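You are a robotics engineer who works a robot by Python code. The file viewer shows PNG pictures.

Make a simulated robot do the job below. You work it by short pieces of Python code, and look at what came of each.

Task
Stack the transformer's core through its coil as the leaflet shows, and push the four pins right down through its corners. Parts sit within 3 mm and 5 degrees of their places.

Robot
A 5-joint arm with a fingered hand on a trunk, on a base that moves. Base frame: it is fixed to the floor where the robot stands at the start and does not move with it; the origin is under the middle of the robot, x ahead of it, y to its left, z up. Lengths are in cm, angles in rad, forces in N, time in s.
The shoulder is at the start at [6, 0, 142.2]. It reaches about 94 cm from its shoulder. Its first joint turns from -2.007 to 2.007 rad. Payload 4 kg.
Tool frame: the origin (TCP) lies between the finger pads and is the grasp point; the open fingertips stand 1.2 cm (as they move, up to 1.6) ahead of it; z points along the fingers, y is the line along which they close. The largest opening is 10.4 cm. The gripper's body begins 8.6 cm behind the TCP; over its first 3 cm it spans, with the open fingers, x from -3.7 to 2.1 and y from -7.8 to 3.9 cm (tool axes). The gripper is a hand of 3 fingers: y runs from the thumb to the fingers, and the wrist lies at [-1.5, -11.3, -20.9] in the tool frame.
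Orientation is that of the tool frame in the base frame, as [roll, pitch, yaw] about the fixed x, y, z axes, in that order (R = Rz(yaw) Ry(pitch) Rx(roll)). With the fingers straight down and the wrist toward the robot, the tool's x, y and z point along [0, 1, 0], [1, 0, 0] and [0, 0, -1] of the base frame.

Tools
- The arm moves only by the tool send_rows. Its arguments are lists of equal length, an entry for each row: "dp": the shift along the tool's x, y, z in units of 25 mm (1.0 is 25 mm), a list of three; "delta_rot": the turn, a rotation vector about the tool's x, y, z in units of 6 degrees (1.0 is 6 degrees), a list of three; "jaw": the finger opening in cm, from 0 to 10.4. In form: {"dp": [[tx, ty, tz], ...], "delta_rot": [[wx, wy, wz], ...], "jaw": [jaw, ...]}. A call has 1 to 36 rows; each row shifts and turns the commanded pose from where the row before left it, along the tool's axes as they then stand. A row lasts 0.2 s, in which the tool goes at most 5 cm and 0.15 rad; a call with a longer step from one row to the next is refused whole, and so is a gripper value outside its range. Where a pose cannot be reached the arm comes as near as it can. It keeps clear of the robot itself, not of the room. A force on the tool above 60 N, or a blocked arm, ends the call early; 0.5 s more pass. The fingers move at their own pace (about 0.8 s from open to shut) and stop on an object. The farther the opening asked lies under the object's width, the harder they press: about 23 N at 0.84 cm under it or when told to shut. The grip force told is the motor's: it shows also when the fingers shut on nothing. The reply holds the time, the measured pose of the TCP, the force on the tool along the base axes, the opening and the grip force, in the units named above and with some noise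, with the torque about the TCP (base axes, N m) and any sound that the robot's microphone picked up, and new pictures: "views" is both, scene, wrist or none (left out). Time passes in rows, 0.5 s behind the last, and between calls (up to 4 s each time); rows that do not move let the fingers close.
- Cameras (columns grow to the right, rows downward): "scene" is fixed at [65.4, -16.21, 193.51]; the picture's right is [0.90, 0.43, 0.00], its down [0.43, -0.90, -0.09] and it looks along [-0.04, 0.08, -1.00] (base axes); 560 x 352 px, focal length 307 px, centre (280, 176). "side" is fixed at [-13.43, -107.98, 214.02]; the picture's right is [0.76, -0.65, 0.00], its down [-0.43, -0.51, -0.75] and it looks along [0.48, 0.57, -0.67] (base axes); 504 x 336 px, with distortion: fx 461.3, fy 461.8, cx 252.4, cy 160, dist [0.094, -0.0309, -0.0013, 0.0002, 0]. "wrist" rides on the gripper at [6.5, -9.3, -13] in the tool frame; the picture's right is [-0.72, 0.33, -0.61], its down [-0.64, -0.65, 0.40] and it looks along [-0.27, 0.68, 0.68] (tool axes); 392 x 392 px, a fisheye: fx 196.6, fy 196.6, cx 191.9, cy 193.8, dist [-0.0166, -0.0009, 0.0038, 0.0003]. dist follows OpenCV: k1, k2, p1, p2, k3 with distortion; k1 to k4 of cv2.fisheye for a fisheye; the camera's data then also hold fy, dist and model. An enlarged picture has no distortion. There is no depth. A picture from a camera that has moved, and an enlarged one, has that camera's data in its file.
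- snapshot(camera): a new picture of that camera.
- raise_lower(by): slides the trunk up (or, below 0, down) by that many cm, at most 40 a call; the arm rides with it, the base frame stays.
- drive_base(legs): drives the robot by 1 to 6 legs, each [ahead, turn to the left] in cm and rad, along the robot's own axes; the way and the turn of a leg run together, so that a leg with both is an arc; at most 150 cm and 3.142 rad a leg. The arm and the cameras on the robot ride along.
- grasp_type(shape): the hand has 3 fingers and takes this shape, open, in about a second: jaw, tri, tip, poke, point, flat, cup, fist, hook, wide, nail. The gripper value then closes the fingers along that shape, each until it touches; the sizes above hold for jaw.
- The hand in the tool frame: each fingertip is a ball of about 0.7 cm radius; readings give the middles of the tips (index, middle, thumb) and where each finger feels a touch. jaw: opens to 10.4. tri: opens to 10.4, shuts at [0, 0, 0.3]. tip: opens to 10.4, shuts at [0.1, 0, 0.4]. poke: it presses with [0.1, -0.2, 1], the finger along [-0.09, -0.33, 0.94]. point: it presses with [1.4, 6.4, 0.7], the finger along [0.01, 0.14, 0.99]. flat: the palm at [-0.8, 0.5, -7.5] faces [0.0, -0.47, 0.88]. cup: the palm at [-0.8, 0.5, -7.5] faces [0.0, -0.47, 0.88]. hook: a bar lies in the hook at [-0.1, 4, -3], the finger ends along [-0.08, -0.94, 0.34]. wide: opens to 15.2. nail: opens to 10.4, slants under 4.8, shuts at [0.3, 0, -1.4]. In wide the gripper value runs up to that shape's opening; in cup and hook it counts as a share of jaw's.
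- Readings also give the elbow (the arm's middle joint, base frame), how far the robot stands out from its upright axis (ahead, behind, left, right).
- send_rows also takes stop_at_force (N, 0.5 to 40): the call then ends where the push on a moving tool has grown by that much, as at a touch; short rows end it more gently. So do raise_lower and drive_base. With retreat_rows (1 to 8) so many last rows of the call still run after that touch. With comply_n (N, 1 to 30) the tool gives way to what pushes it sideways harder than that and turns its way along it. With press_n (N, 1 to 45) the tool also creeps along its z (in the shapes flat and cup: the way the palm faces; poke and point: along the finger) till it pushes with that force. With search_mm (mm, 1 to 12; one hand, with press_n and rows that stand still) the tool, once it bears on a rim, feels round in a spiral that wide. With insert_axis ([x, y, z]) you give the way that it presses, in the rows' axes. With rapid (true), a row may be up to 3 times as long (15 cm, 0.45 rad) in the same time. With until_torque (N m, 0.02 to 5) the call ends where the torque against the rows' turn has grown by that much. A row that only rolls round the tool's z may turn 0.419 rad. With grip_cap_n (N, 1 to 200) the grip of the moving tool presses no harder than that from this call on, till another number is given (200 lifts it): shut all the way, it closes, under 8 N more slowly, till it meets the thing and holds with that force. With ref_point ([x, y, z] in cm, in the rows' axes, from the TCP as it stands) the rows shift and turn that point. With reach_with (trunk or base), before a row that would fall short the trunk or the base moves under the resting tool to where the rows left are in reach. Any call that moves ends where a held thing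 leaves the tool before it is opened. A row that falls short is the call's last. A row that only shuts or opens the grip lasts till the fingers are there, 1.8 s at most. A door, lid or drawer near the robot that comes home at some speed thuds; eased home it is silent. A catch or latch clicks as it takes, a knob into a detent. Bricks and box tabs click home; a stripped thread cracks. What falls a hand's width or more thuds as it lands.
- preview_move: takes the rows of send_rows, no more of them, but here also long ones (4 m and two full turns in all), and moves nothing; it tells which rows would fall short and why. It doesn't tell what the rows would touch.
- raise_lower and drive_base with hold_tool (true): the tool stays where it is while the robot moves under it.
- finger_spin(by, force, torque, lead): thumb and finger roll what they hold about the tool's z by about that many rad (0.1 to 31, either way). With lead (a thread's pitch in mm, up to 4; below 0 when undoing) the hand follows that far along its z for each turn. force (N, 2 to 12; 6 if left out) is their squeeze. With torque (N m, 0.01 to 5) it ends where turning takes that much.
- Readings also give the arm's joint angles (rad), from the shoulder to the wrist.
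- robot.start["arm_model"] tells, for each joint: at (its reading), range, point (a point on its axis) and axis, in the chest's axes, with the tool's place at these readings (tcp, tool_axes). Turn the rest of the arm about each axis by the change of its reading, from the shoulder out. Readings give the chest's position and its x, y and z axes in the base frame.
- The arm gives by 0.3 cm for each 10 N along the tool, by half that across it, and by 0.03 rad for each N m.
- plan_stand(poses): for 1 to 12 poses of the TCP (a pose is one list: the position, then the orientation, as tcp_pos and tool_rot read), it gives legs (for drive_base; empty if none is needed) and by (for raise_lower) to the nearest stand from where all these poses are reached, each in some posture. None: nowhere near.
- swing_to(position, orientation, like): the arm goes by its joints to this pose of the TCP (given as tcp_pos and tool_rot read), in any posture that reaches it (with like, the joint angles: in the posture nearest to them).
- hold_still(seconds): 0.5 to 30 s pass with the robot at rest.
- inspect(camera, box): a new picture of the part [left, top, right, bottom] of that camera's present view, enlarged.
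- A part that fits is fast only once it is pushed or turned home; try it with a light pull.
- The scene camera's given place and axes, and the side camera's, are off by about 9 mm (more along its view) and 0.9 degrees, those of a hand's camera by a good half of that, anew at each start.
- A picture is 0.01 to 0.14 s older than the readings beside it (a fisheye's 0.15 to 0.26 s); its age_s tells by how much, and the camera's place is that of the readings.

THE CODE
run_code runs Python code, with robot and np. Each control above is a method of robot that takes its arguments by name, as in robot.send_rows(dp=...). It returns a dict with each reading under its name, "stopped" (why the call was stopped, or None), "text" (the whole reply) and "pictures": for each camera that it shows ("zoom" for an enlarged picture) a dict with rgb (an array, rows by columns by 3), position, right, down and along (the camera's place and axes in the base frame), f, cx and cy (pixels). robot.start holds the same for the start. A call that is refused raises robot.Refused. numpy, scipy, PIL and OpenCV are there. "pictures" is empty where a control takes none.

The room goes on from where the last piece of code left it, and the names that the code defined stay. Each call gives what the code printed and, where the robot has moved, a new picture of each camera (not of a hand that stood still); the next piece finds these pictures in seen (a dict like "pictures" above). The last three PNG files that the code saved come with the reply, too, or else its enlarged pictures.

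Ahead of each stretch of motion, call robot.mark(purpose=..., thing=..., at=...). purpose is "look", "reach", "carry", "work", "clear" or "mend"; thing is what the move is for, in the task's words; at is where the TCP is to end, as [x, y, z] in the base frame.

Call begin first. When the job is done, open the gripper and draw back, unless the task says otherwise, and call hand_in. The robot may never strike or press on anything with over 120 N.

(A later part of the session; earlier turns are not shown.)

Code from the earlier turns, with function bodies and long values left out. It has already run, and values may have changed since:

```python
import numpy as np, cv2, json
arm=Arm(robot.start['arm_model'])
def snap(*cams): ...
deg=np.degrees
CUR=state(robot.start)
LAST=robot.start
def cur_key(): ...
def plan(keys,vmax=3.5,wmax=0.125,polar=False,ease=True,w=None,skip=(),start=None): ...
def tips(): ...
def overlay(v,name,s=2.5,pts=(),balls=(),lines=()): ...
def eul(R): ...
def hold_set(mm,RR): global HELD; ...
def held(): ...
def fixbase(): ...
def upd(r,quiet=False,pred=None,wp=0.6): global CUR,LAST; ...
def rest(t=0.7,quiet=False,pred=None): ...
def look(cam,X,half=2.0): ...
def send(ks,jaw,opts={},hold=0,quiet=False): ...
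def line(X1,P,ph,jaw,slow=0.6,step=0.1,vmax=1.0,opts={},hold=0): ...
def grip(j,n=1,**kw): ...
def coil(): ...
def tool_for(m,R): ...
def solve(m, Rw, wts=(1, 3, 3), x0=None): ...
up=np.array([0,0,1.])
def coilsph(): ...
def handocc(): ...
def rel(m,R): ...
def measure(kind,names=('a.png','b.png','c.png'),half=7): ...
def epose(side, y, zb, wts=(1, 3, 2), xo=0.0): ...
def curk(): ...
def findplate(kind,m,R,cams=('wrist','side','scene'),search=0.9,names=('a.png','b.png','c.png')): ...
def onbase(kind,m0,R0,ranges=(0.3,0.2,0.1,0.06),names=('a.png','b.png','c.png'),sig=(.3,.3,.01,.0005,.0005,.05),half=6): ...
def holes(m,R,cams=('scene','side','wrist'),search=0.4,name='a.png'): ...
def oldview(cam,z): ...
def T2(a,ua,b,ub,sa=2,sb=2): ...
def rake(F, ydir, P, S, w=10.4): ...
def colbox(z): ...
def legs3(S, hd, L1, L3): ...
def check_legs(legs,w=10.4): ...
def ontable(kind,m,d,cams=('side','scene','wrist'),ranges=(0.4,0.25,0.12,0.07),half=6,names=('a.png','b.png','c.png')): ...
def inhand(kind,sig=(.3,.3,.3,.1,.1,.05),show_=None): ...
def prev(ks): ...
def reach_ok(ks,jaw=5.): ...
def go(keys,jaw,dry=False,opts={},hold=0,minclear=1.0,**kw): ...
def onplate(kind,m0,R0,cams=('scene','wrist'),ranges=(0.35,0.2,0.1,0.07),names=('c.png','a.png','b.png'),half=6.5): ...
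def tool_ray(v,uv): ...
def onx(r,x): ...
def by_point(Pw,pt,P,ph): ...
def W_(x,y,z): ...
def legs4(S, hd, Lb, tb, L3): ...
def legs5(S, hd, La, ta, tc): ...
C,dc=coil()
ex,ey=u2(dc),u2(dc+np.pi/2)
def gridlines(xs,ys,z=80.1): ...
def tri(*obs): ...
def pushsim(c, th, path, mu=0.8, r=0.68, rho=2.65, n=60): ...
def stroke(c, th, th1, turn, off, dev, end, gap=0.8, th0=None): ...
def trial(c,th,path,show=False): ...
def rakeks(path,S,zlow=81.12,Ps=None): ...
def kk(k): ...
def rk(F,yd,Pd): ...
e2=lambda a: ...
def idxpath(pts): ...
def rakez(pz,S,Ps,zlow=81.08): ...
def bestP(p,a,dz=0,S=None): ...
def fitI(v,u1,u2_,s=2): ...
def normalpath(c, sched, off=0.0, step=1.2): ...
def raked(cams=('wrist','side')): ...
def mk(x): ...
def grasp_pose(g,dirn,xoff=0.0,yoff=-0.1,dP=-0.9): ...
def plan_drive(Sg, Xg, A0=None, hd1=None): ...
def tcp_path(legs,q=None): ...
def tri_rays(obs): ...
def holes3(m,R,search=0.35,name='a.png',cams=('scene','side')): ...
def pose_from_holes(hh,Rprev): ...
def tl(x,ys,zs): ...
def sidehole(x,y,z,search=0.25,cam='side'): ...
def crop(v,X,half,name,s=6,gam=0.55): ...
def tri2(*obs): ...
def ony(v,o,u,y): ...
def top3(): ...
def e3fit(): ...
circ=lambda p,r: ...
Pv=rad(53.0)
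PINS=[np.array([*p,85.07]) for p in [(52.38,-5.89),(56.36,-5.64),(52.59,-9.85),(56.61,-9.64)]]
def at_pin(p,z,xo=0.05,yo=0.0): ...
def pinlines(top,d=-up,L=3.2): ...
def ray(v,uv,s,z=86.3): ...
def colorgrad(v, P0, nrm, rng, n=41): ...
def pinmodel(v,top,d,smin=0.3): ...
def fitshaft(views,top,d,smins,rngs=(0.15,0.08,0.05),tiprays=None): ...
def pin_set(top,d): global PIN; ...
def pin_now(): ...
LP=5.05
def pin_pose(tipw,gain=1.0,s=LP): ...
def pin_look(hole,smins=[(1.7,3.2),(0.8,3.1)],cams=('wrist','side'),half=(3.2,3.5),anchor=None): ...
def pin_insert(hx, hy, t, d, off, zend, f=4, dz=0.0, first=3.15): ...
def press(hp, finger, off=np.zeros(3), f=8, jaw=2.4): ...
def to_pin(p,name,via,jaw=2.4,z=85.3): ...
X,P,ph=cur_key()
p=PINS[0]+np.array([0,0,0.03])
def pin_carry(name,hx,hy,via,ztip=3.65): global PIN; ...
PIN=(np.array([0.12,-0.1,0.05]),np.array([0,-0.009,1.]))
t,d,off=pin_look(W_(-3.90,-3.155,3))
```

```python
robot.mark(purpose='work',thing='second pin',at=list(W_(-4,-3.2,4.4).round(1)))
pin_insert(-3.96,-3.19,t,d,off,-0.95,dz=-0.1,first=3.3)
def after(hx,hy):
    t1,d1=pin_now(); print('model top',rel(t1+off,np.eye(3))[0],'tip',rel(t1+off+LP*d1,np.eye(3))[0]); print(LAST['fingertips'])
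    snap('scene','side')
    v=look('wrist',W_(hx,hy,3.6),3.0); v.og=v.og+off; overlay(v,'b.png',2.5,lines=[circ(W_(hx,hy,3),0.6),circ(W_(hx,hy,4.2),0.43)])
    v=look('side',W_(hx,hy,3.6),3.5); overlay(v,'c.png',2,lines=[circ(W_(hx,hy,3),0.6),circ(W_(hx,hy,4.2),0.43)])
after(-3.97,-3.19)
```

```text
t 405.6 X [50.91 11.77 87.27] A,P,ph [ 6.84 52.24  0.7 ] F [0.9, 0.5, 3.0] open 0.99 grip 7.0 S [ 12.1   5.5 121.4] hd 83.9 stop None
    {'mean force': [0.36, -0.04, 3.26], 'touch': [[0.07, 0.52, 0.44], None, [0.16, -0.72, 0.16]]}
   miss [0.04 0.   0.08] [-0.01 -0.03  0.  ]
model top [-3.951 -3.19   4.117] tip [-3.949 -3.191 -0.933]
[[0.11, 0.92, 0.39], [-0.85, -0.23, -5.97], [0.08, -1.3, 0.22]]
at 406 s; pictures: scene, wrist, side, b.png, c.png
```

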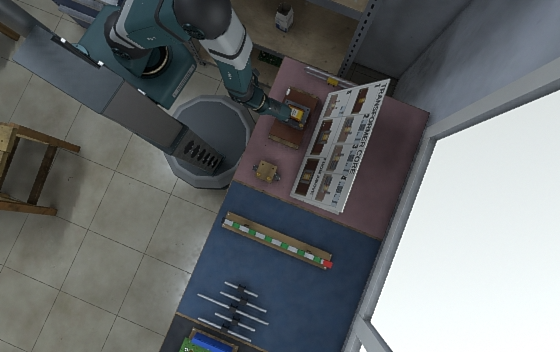

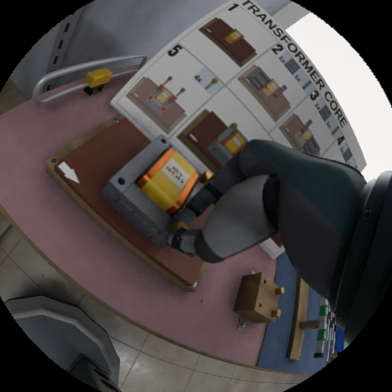

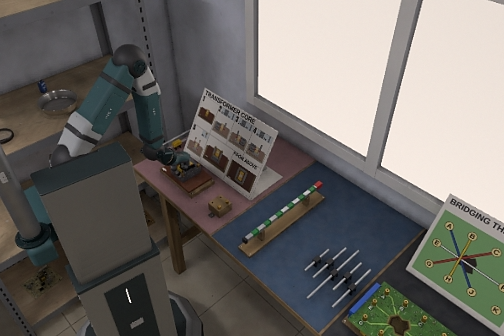

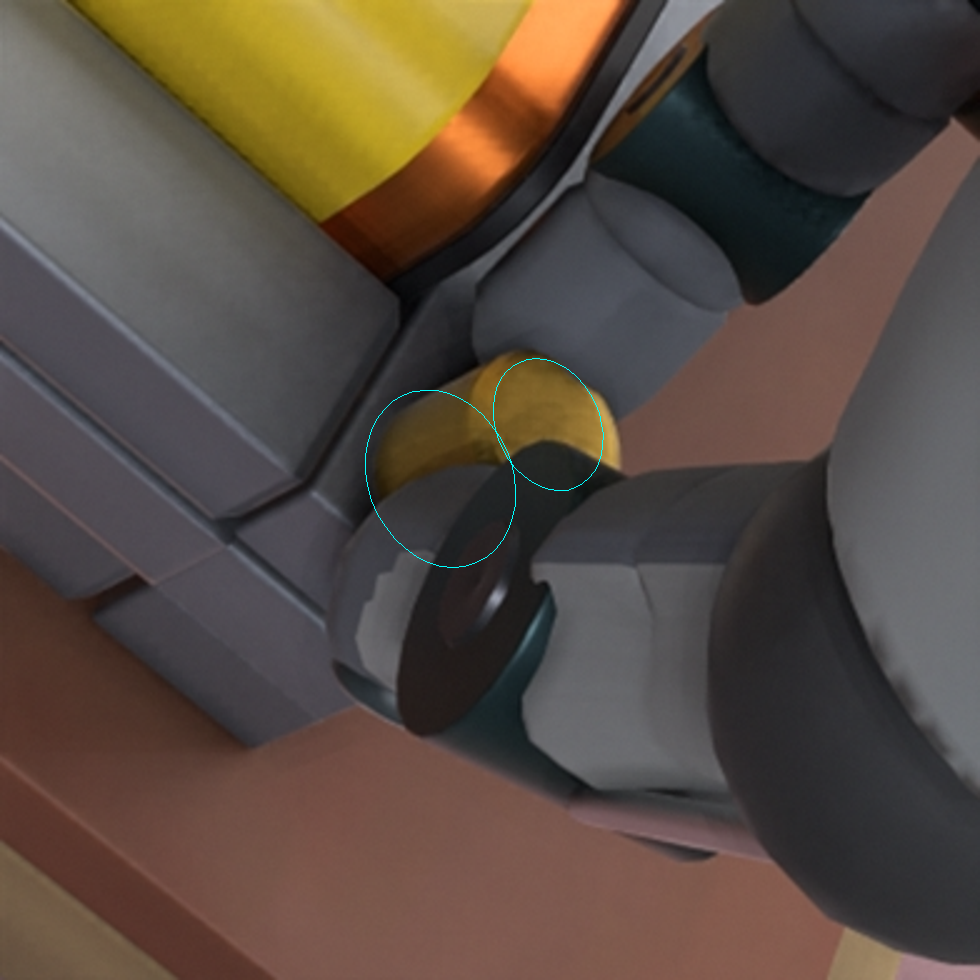

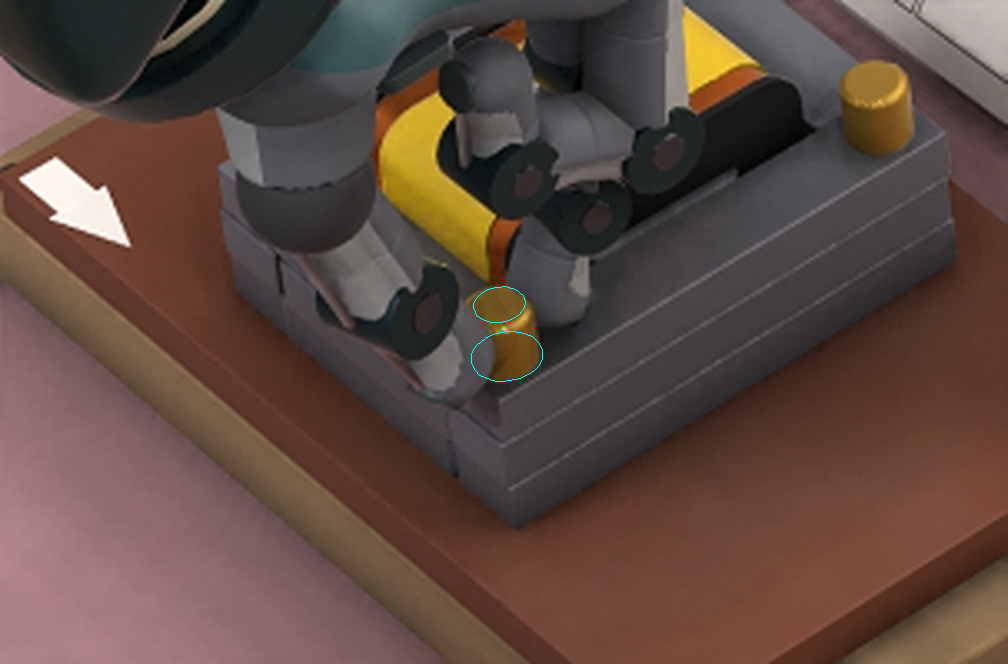

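```python
def let_go(name,rise=1.65,side=np.zeros(3)):
    robot.mark(purpose='clear',thing=name,at=list((CUR['X']+rise*up).round(1)))
    X,P,ph=cur_key()
    ks=[arm.ik(X+dz*up+side*min(dz/0.2,1),P,ph,CUR['S'],CUR['hd']) for dz in (0,0.04,0.1,0.2,0.75,rise)]
    send(ks,2.4)
let_go('second pin',side=-0.08*ey)
X,P,ph=cur_key()
p=PINS[2]+np.array([0,0,0.03])
def to_pin(p,name,via,jaw=2.4,z=85.3):
    robot.mark(purpose='reach',thing=name,at=[round(p[0],1),round(p[1],1),z])
    G=at_pin(p,z); keys=list(via)+[(G+np.array([0.1,1.2,2.4]),Pv,0),(G+1.3*up,Pv,0)]
    ks,info=plan(keys,vmax=3.0,w=2.4); print(info); assert info['ok'] and info['clear'][0]>0.3
    ks+=[arm.ik(G+dz*up,Pv,0,CUR['S'],CUR['hd']) for dz in (0.6,0.2,0)]
    send(ks,jaw,hold=2); print(LAST['fingertips'])
    snap('scene','side'); T=tips()
    v=look('wrist',p,2.5); overlay(v,'b.png',2.5,lines=[circ(p,0.43),circ(p-1.17*up,0.6)],balls=[T[0],T[2]])
    v=look('side',p,3.5); overlay(v,'c.png',2,lines=[circ(p,0.43)],balls=[T[0],T[2]])
to_pin(p,'third pin',[(X+np.array([0.1,-2.0,0.6]),P,ph),(X+np.array([0.8,-9,0.3]),Pv,0)])
v=look('side',W_(0,0,3),7); overlay(v,'a.png',2,lines=[circ(W_(x,-3.19,z),r) for x in (-3.97,4.03) for z,r in ((3,0.6),(4.2,0.43))])
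```

```text
t 407.6 X [50.91 11.7  88.93] A,P,ph [ 6.74 52.23  0.68] F [-0.6, -0.3, 0.0] open 2.43 grip 0.1 S [ 12.1   5.5 121.3] hd 83.9 stop None
   miss [-0.02  0.03  0.08] [-0.01 -0.01  0.02]
{'n': 9, 'ok': True, 'clear': (1.5, 'coil'), 'zmin': np.float64(86.6), 'Dmax': np.float64(34.8), 'q': array([ 1.86,  0.78,  0.  ,  2.31,  0.  , -0.6 ,  0.  ])}
t 410.5 X [52.56 -9.89 85.31] A,P,ph [-22.91  53.06   0.01] F [0.0, 0.4, 0.3] open 2.43 grip 0.0 S [ 12.2   5.5 121.3] hd 83.9 stop None
    {'mean force': [0.18, -0.13, 0.15]}
   miss [-0.04  0.04  0.06] [ 0.03  0.05 -0.02]
[[-0.05, 1.88, 0.39], [-0.91, -0.43, -4.79], [0.03, -2.08, 0.26]]
at 411 s; pictures: scene, wrist, side, b.png, c.png, a.png
```

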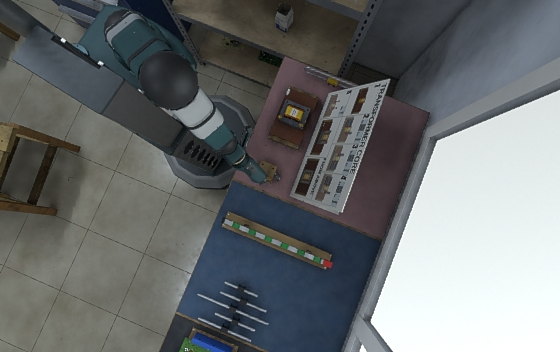

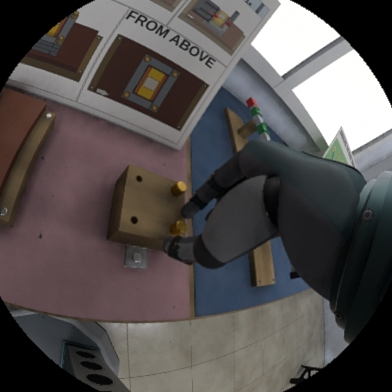

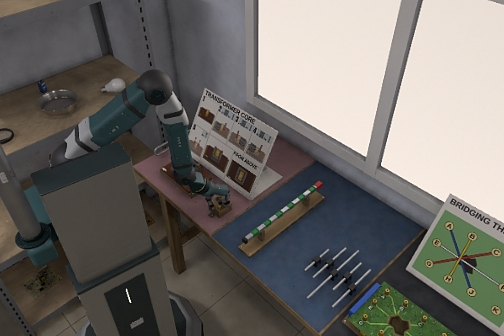

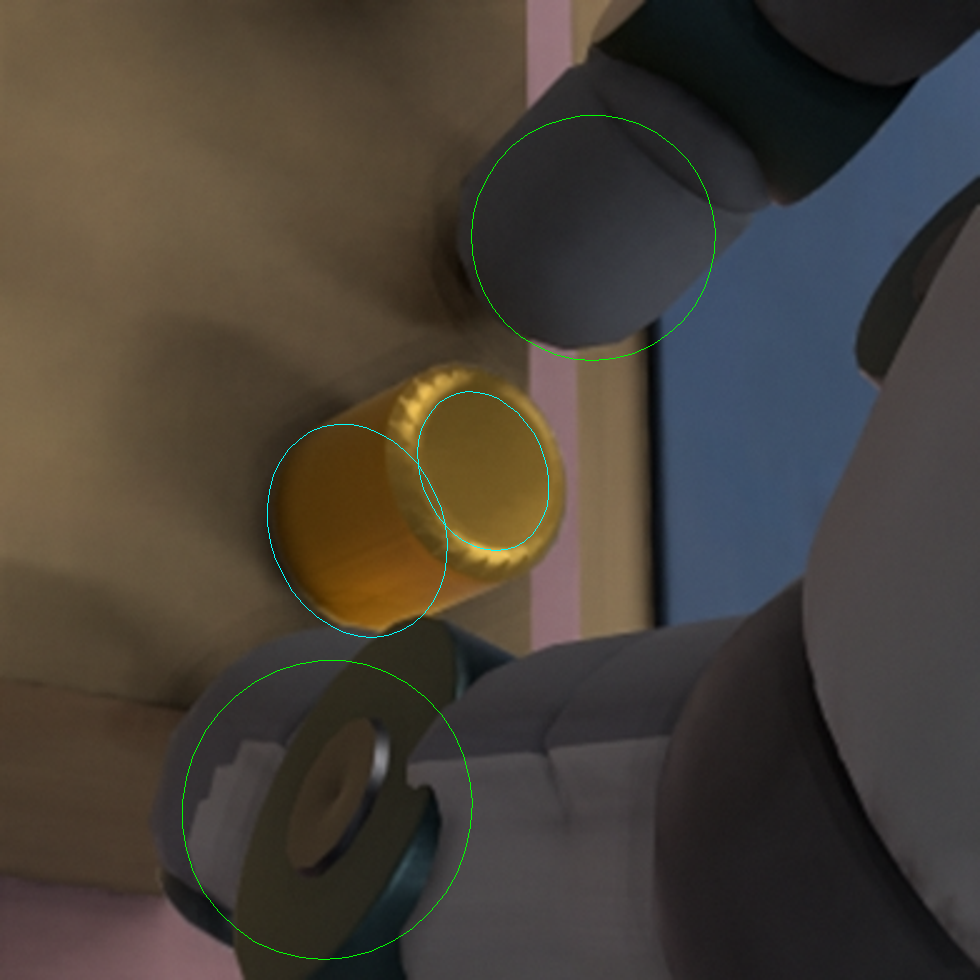

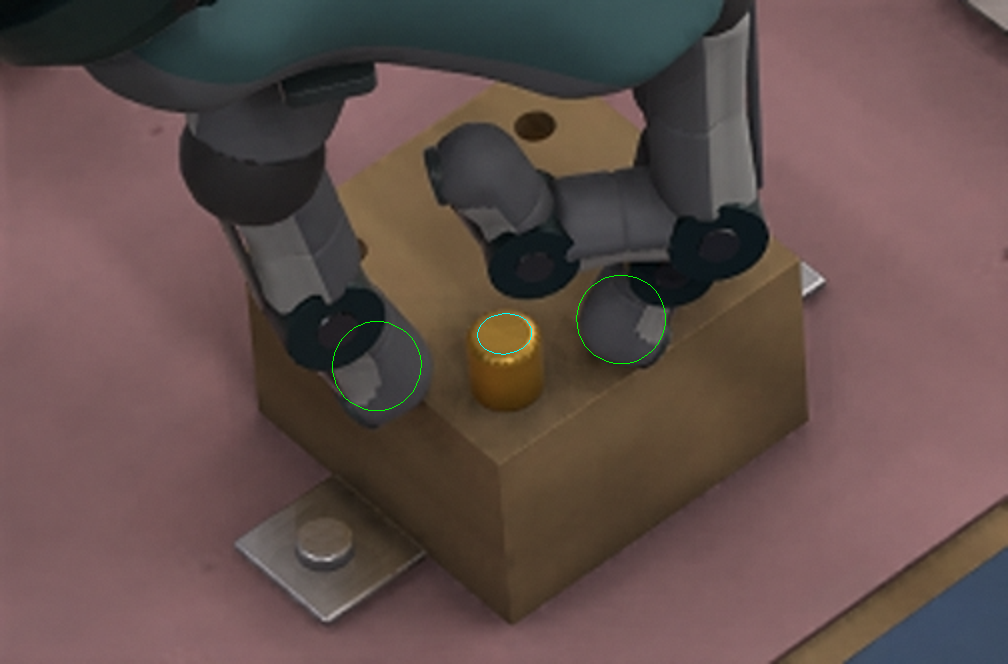

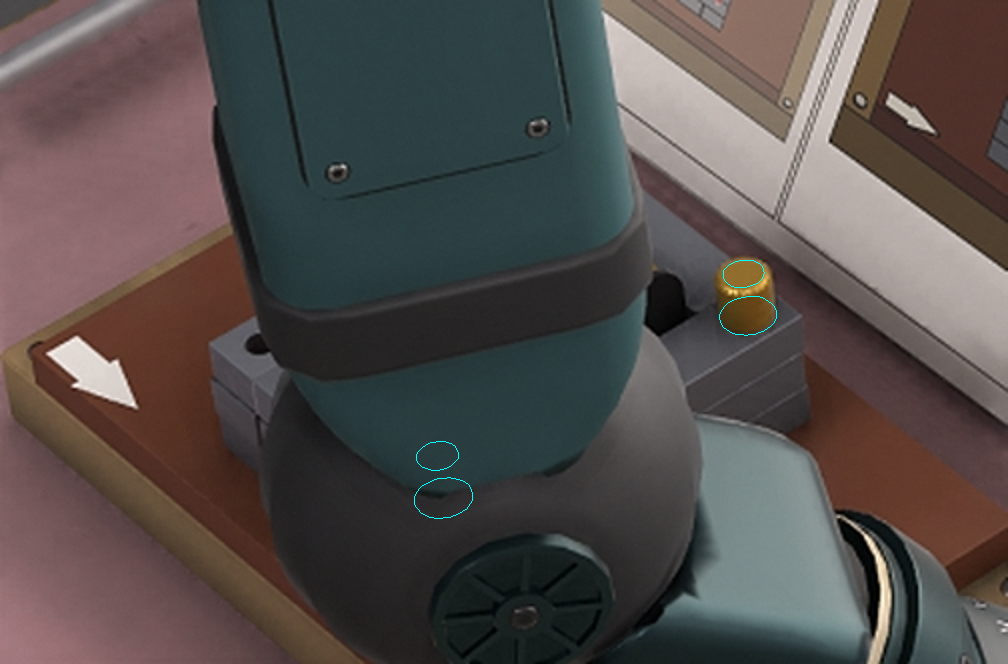

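```python
HA=sidehole(-3.93,3.22,3,cam='scene'); HB=sidehole(4.07,3.21,3,cam='scene')
def pin_carry(name,hx,hy,via,ztip=3.6):
    global PIN
    grip(0,3,grip_cap_n=7); tc=LAST.get('touch'); print(LAST['fingertips'])
    assert tc and tc[0] and tc[2] and LAST['opening']>0.25
    robot.mark(purpose='carry',thing=name,at=list(W_(hx,hy,4.4).round(1)))
    X,P,ph=cur_key(); PIN=(np.array([0.1,-0.06,X[2]-85.18]),np.array([0,-0.012,1.]))
    ks=[arm.ik(X+dz*up,Pv,0,CUR['S'],CUR['hd']) for dz in (0,0.3,0.9,1.9,3.1,4.4)]
    k=pin_pose(W_(hx,hy,ztip)); keys=[(X+np.array([0,0.3,5.7]),Pv,0)]+[(v_,k['P'],k['ph']) for v_ in via(X,k['X'])]+[(k['X'],k['P'],k['ph'])]
    k2,info=plan(keys,vmax=2.5,w=1.2,start=(ks[-1]['X'],Pv,0)); print(info); assert info['ok']
    tp=[rel(q['X']+q['R']@(PIN[0]+LP*PIN[1]),np.eye(3))[0] for q in k2]; print([a.round(1).tolist() for a in tp])
    assert all(a[2]>4.9 for a in tp if -4.5<a[1]<2.4)
    return send(ks+k2[1:],0,hold=4)
pin_carry('third pin',-3.96,3.22,lambda a,b:[a+np.array([-0.1,3,6.9]),b+np.array([0.5,-9,1.8]),b+np.array([0.1,-1.2,1.7])])
print(LAST['fingertips'])
t,d,off=pin_look(W_(HA[0],HA[1],3))
```

```text
scene [-3.928  3.211  3.   ] 0.006 0.64
scene [4.068 3.203 3.   ] 0.004 0.62
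t 412.2 X [52.56 -9.88 85.34] A,P,ph [-22.93  53.14   0.03] F [0.4, -0.4, 0.2] open 0.27 grip 7.9 S [ 12.2   5.5 121.3] hd 83.9 stop None
    {'mean force': [0.4, -0.13, 0.36], 'touch': [[0.1, 0.45, 0.47], None, [0.06, -0.69, 0.23]]}
[[0.07, 0.83, 0.52], [-0.96, -0.43, -5.44], [-0.04, -1.24, 0.35]]
{'n': 14, 'ok': True, 'clear': (4.2, 'coil'), 'zmin': np.float64(89.74), 'Dmax': np.float64(33.6), 'q': array([ 1.18,  0.58,  0.  ,  2.47,  0.  , -0.57, -0.  ])}
[[-3.6, -24.9, 1.5], [-3.5, -24.6, 2.7], [-3.5, -22.7, 3.8], [-3.4, -20.4, 4.3], [-3.5, -18.1, 4.6], [-3.6, -15.7, 4.9], [-3.7, -13.4, 5.1], [-3.8, -11.1, 5.2], [-3.9, -8.7, 5.4], [-3.9, -6.4, 5.4], [-4.0, -4.0, 5.4], [-3.9, -1.7, 5.4], [-3.9, 0.6, 5.3], [-3.9, 2.7, 4.7], [-4.0, 3.2, 3.6]]
t 416.9 X [50.57 18.19 91.8 ] A,P,ph [16.05 52.37 -0.08] F [0.0, 0.4, -0.7] open 0.34 grip 6.8 S [ 12.1   5.5 121.3] hd 83.9 stop None
    {'mean force': [0.11, -0.03, -0.1], 'touch': [[0.03, 0.42, 0.47], None, [0.12, -0.74, 0.34]]}
   miss [-0.02  0.04 -0.06] [-0.06  0.05  0.04]
[[0.07, 0.83, 0.52], [-0.9, -0.16, -5.93], [-0.04, -1.24, 0.35]]
wrist offset [-0.02  -0.066  0.   ] 0.021 0.51
top [-3.962  3.105  8.638] tip [-4.031  3.064  3.588] lean [-0.8 -0.5] r 0.251 0.015 in tool [ 0.04 -0.05  0.16] [-0.004 -0.026  1.   ]
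at 417 s; pictures: scene, wrist, side, b.png, c.png
```

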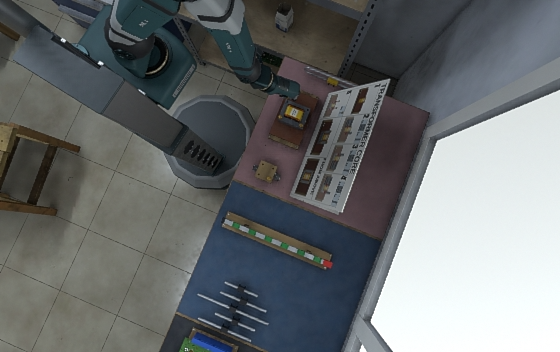

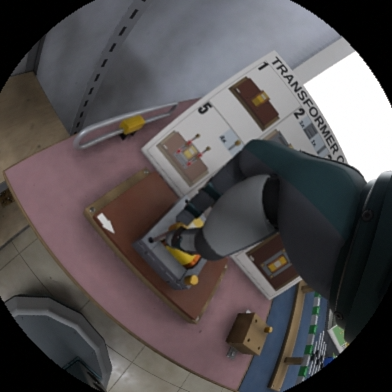

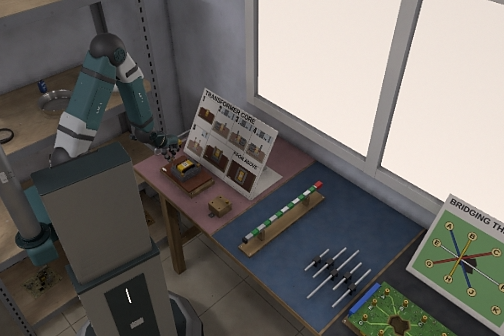

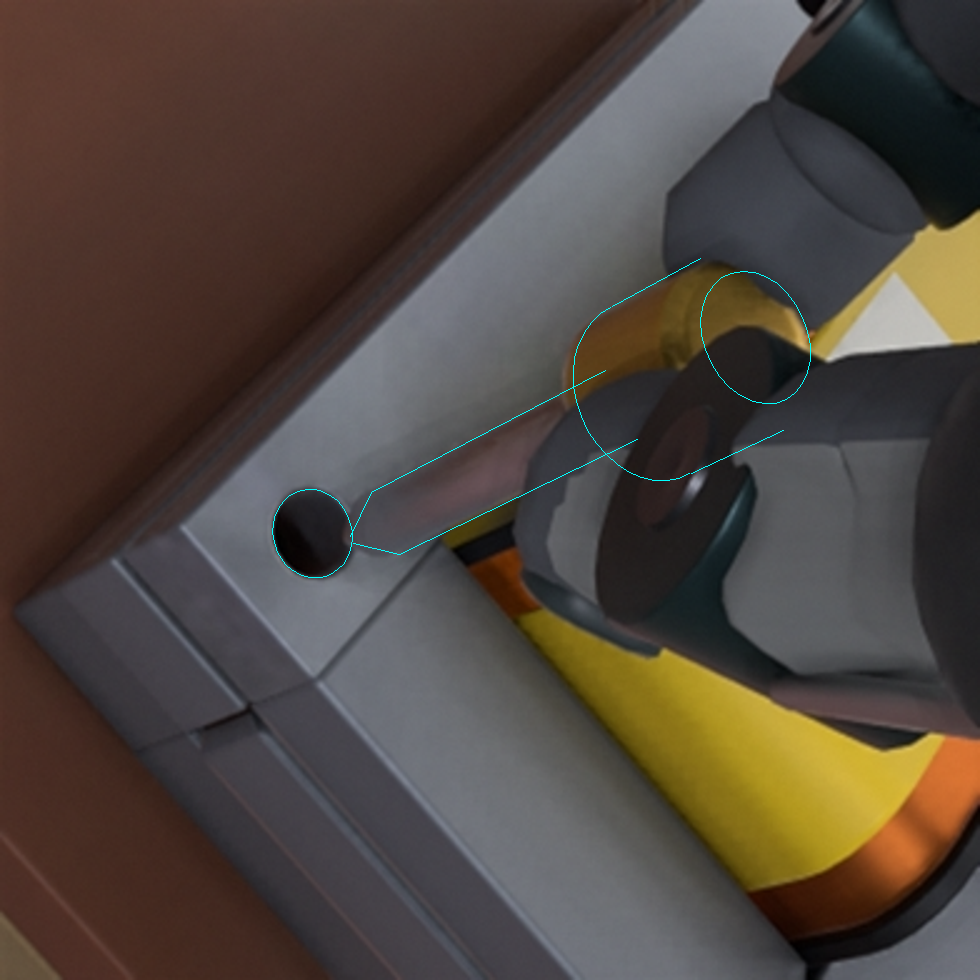

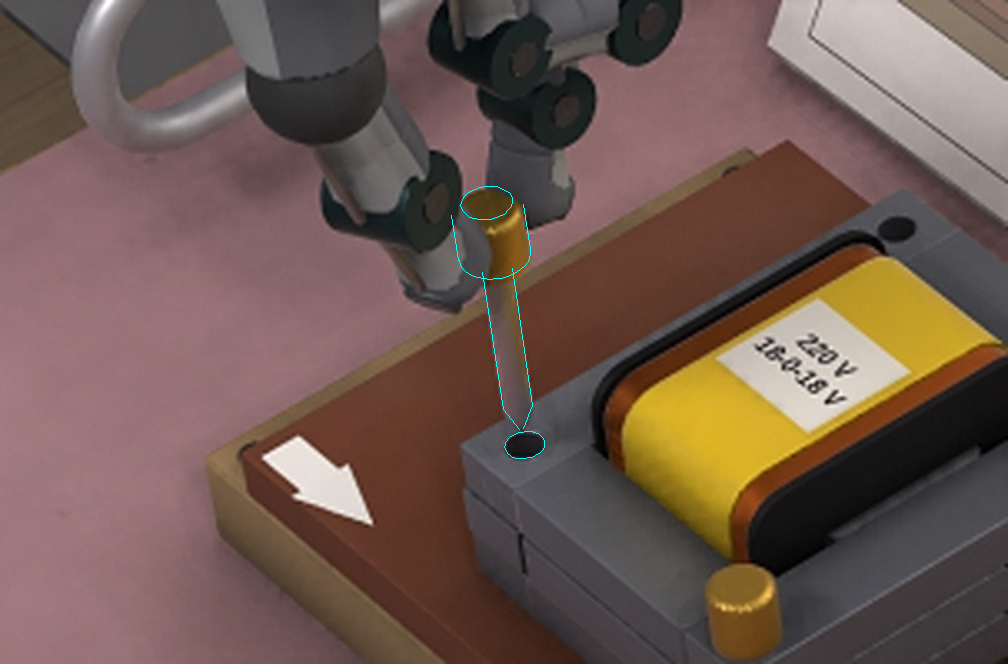

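```python
robot.mark(purpose='work',thing='third pin',at=list(W_(-4,3.2,4.4).round(1)))
pin_insert(-3.96,3.21,t,d,off,-0.97,dz=-0.06,first=3.2)
after(-3.97,3.21)
```

```text
t 420.0 X [50.59 18.33 87.45] A,P,ph [16.2  51.58  0.34] F [0.4, -0.3, 1.7] open 0.32 grip 7.2 S [ 12.1   5.5 121.3] hd 83.9 stop stopped in row 13: the force on the tool changed by as much as was asked; the commanded pose now lies on the row's line, as far along as the tool got
    {'mean force': [0.68, 0.88, 3.75], 'touch': [[-0.05, 0.42, 0.5], None, [0.13, -0.69, 0.24]]}
   miss [0.03 0.04 0.14] [-0.05  0.07  0.05]
model top [-3.93   3.246  4.225] tip [-3.936  3.243 -0.825]
[[0.07, 0.83, 0.52], [-0.9, -0.16, -5.93], [-0.04, -1.24, 0.35]]
at 420 s; pictures: scene, wrist, side, b.png, c.png
```

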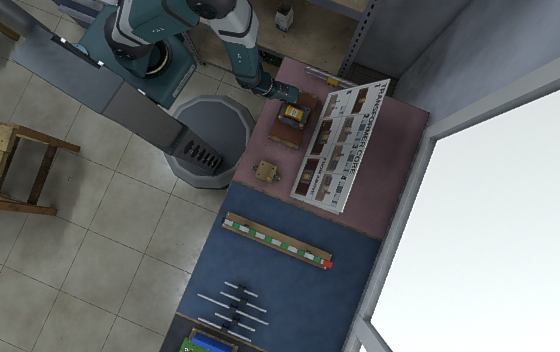

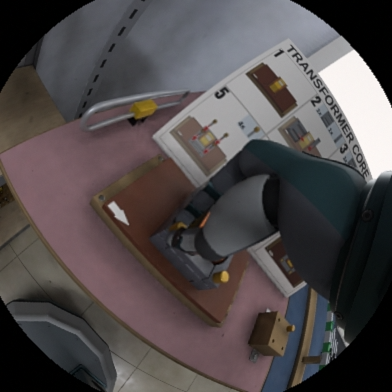

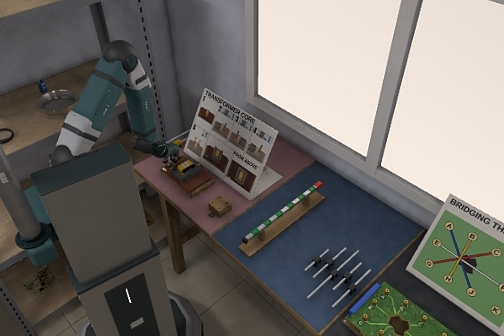

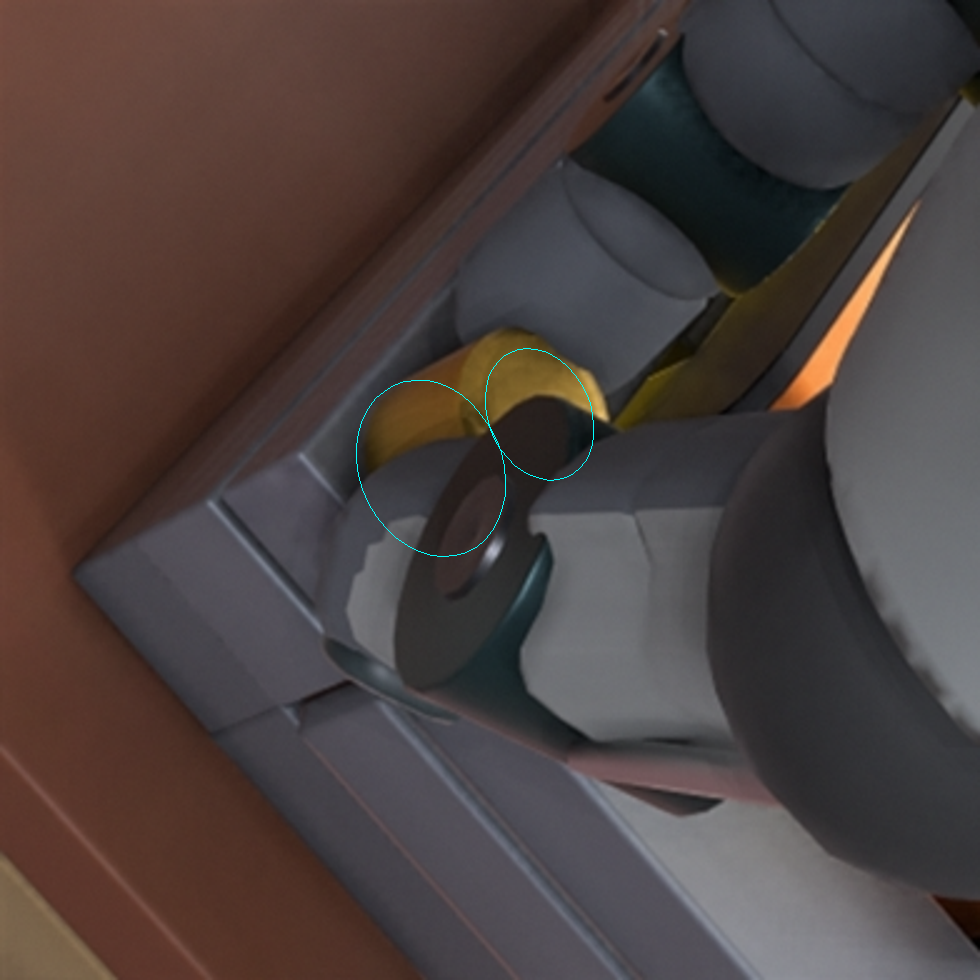

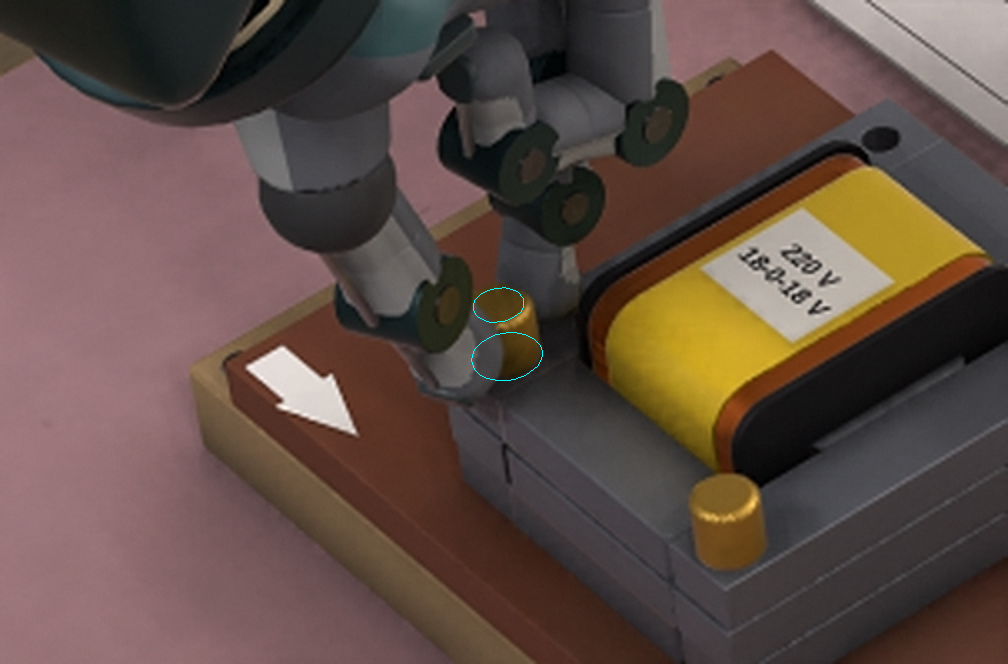

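```python
let_go('third pin',rise=2.0)
X,P,ph=cur_key()
p=PINS[3]+np.array([0,0,0.03])
to_pin(p,'fourth pin',[(X+np.array([0.4,-1.6,0.8]),P,ph),(X+np.array([2.4,-10,0.8]),Pv,0)])
v=look('scene',W_(0,0,3),6); overlay(v,'a.png',2,lines=[circ(W_(x,y,4.2),0.43) for x in (-4,4) for y in (-3.2,3.2)])
HB=sidehole(4.07,3.21,3,cam='scene')
```

```text
t 422.3 X [50.57 18.33 89.43] A,P,ph [16.22 51.58  0.34] F [0.1, 0.0, -0.4] open 2.35 grip 0.0 S [ 12.2   5.6 121.3] hd 83.9 stop None
   miss [-0.13 -0.01 -0.11] [ 0.  0. -0.]
{'n': 11, 'ok': True, 'clear': (1.5, 'pins'), 'zmin': np.float64(86.6), 'Dmax': np.float64(38.2), 'q': array([ 1.83,  0.81,  0.  ,  2.2 ,  0.  , -0.51,  0.  ])}
t 425.5 X [56.6  -9.68 85.3 ] A,P,ph [-20.79  53.     0.01] F [0.0, 0.8, -0.3] open 2.4 grip 0.0 S [ 12.2   5.5 121.3] hd 83.9 stop None
    {'mean force': [-0.14, 0.18, 1.65], 'touch': [None, None, [0.51, -2.4, 1.25]]}
   miss [ 0.05  0.05 -0.02] [ 0.01 -0.   -0.02]
[[0.07, 1.9, 0.32], [-0.72, -0.35, -4.74], [-0.01, -2.04, 0.27]]
scene [4.067 3.203 3.   ] 0.004 0.64
at 426 s; pictures: scene, wrist, side, b.png, c.png, a.png
```

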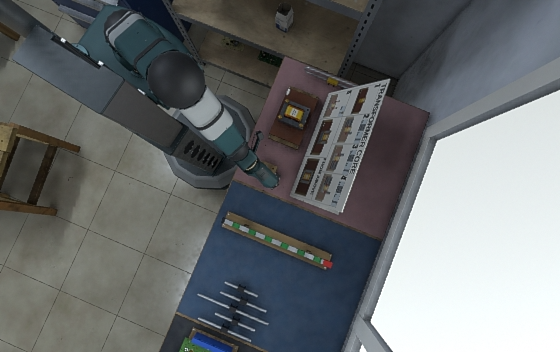

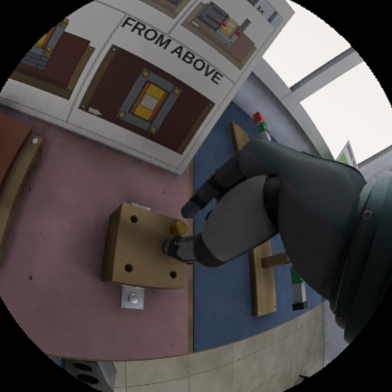

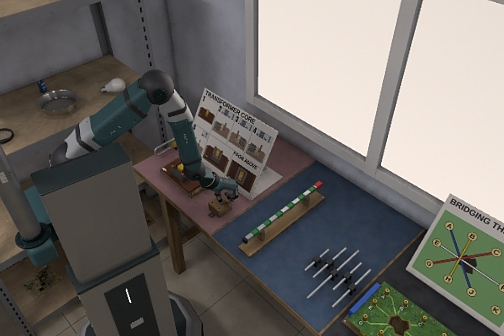

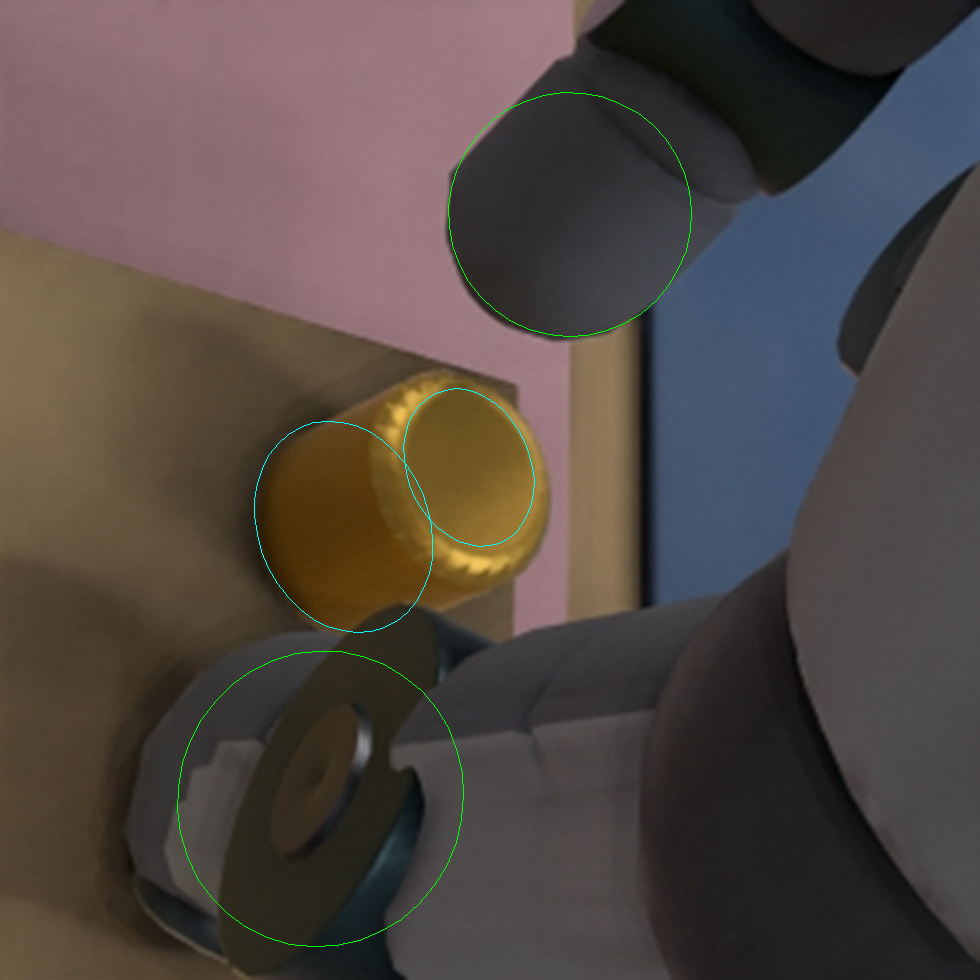

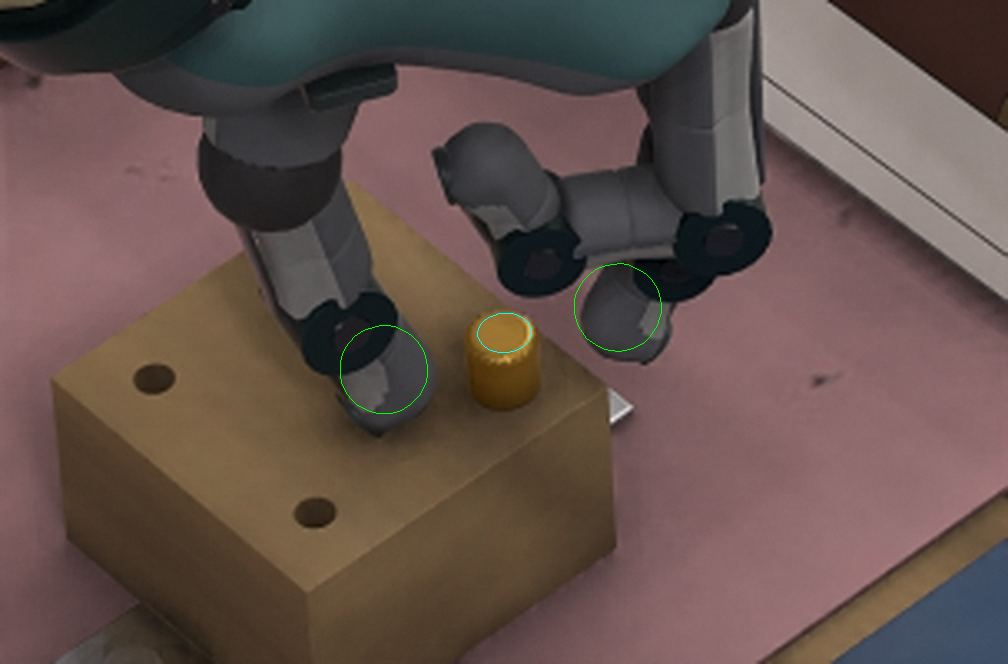

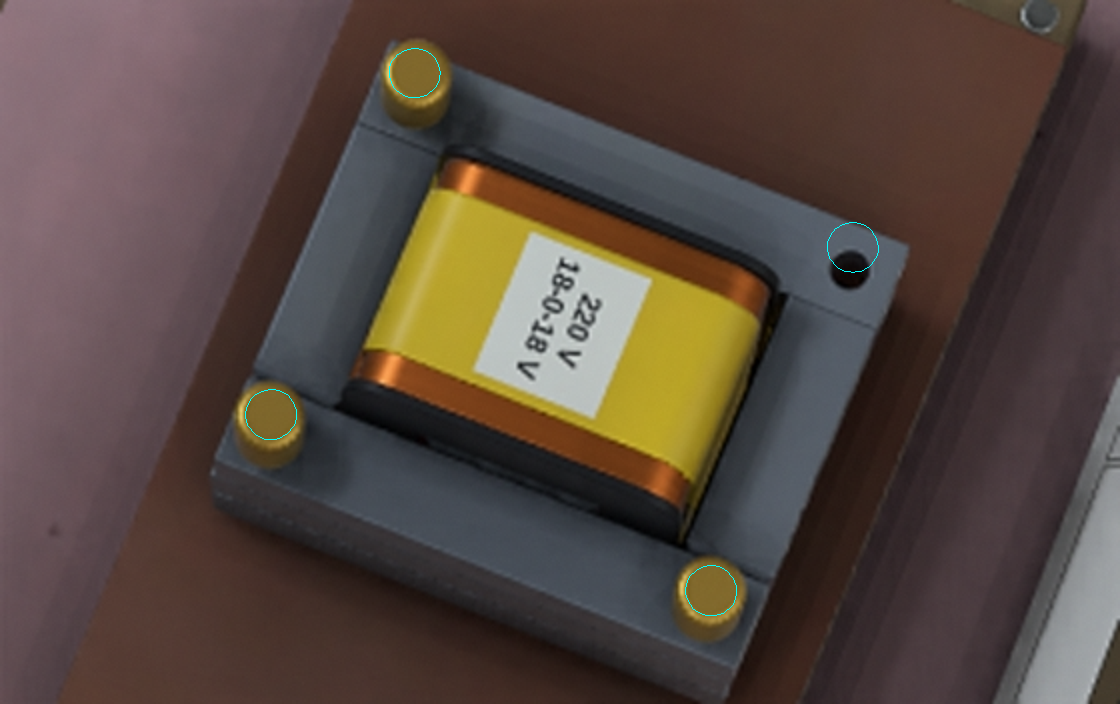

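```python
pin_carry('fourth pin',4.06,3.28,lambda a,b:[a+np.array([0.2,3,6.9]),b+np.array([0.3,-9,1.8]),b+np.array([0.1,-1.2,1.7])])
print(LAST['fingertips'])
t,d,off=pin_look(W_(HB[0],HB[1],3))
```

```text
t 427.3 X [56.62 -9.66 85.28] A,P,ph [-20.8   52.99   0.03] F [-0.6, 0.4, 0.6] open 0.82 grip 7.0 S [ 12.1   5.5 121.3] hd 83.9 stop None
    {'mean force': [-0.48, 0.4, 1.06], 'touch': [[0.09, 0.63, 0.36], None, [0.07, -0.47, 0.3]]}
[[0.08, 1.06, 0.47], [-0.77, -0.3, -5.37], [0.08, -1.12, 0.31]]
{'n': 14, 'ok': True, 'clear': (4.2, 'coil'), 'zmin': np.float64(89.68), 'Dmax': np.float64(37.7), 'q': array([ 1.22,  0.66,  0.  ,  2.22,  0.  , -0.39, -0.  ])}
[[0.5, -24.9, 1.5], [0.5, -24.6, 2.7], [0.8, -22.7, 3.9], [1.2, -20.4, 4.3], [1.6, -18.1, 4.6], [2.1, -15.8, 4.9], [2.7, -13.5, 5.1], [3.1, -11.1, 5.2], [3.5, -8.8, 5.4], [3.8, -6.5, 5.4], [3.9, -4.1, 5.4], [4.0, -1.7, 5.4], [4.1, 0.7, 5.3], [4.1, 2.8, 4.7], [4.1, 3.3, 3.6]]
t 432.0 X [58.58 18.66 91.75] A,P,ph [13.98 52.34 -0.03] F [0.4, 0.1, 0.3] open 0.73 grip 6.9 S [ 12.2   5.5 121.3] hd 83.9 stop None
    {'mean force': [-0.06, 0.24, -0.06], 'touch': [[0.05, 0.58, 0.37], None, [0.09, -0.59, 0.34]]}
   miss [-0.01 -0.19 -0.01] [-0.02  0.02 -0.02]
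[[0.1, 1.06, 0.43], [-0.79, -0.24, -5.9], [0.05, -1.18, 0.29]]
wrist offset [ 0.001 -0.124  0.   ] 0.009 0.55
top [4.072 2.967 8.648] tip [4.123 3.148 3.601] lean [0.6 2. ] r 0.244 0.018 in tool [-0.05 -0.07  0.1 ] [0.033 0.005 0.999]
at 432 s; pictures: scene, wrist, side, b.png, c.png
```

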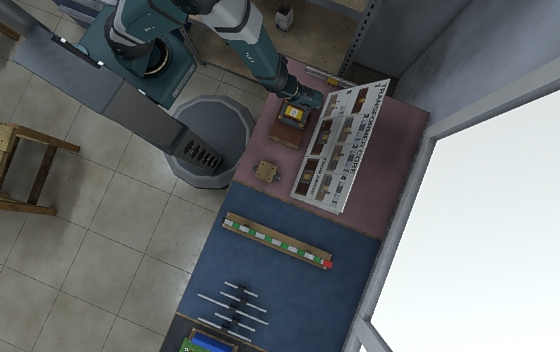

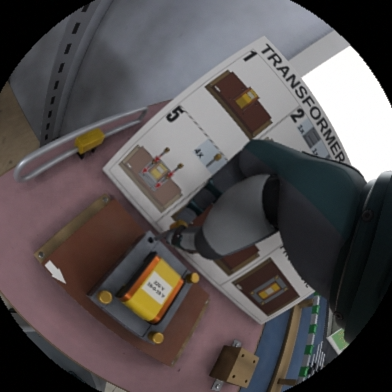

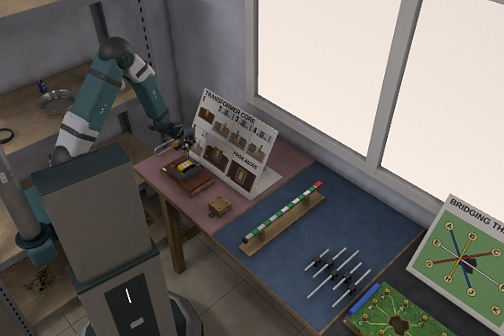

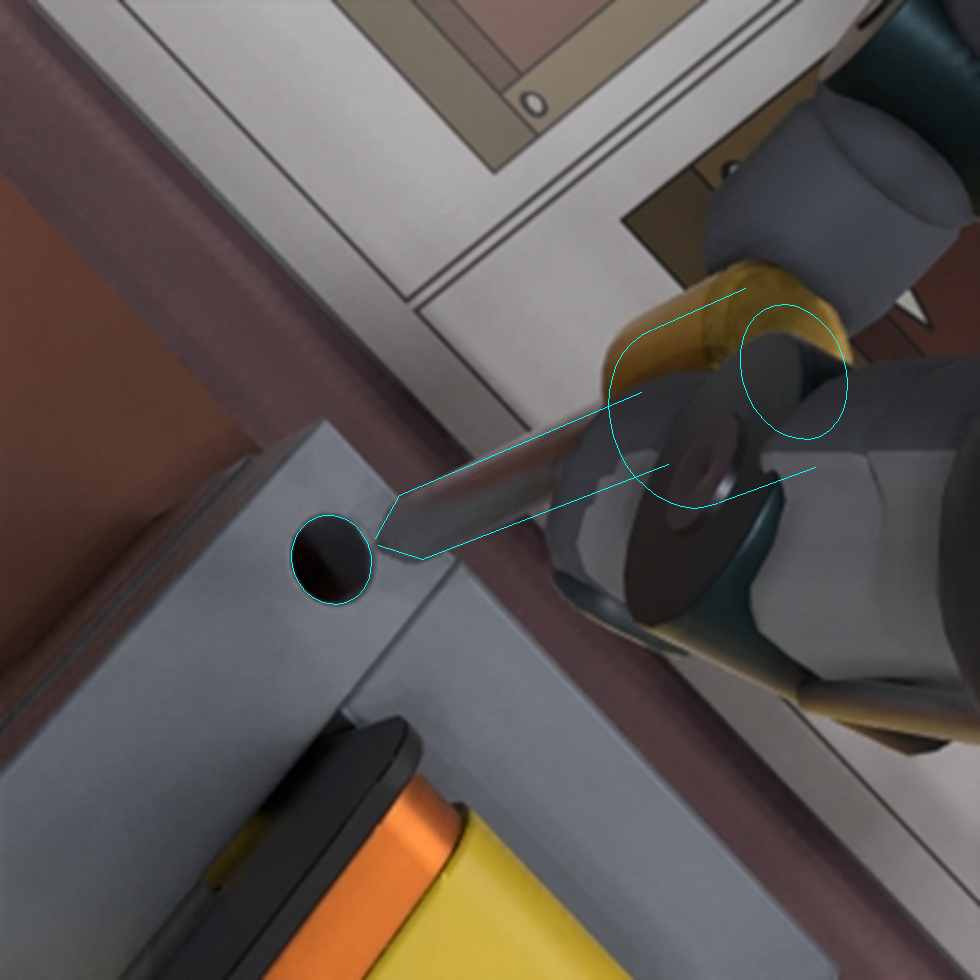

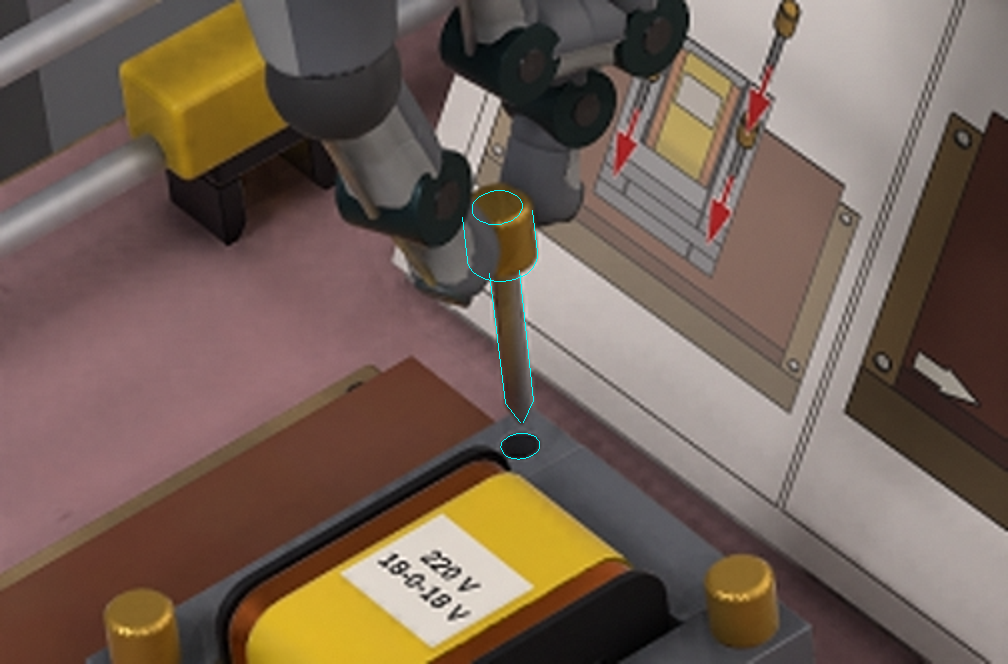

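```python
t0,d0=pin_now(); vw=look('wrist',t0-3*up,3.2); vw.og=vw.og+off; vs=look('side',t0-3*up,3.5)
th_,e=tri_rays([ray(vw,(777,340),2.5,88),ray(vs,(499,204),2,88)]); print(rel(th_,np.eye(3))[0],e)
tp_,e=tri_rays([ray(vw,(376,549),2.5),ray(vs,(521,425),2)]); print(rel(tp_,np.eye(3))[0],e,np.linalg.norm(tp_-th_))
d=(tp_-th_)/np.linalg.norm(tp_-th_)
t,d,r_,rms=fitshaft([vw,vs],th_,d,[(1.9,3.2),(0.8,3.1)],rngs=(0.05,0.04)); print(rel(t,np.eye(3))[0],rel(t+LP*d,np.eye(3))[0],deg(Rz(dc).T@d)[:2],rms)
for v,n,s in zip((vw,vs),('b.png','c.png'),(2.5,2)): overlay(v,n,s,lines=pinmodel(v,t,d)[0]+[circ(W_(HB[0],HB[1],3),0.34)])
```

```text
[4.233 3.145 8.524] 0.0008955932434458481
[4.082 3.117 3.544] 0.0014977069750970508 4.982828228059716
[4.137 3.072 8.524] [4.111 3.121 3.474] [-0.292  0.555] 0.013469501107338916
at 432 s; pictures: b.png, c.png
```

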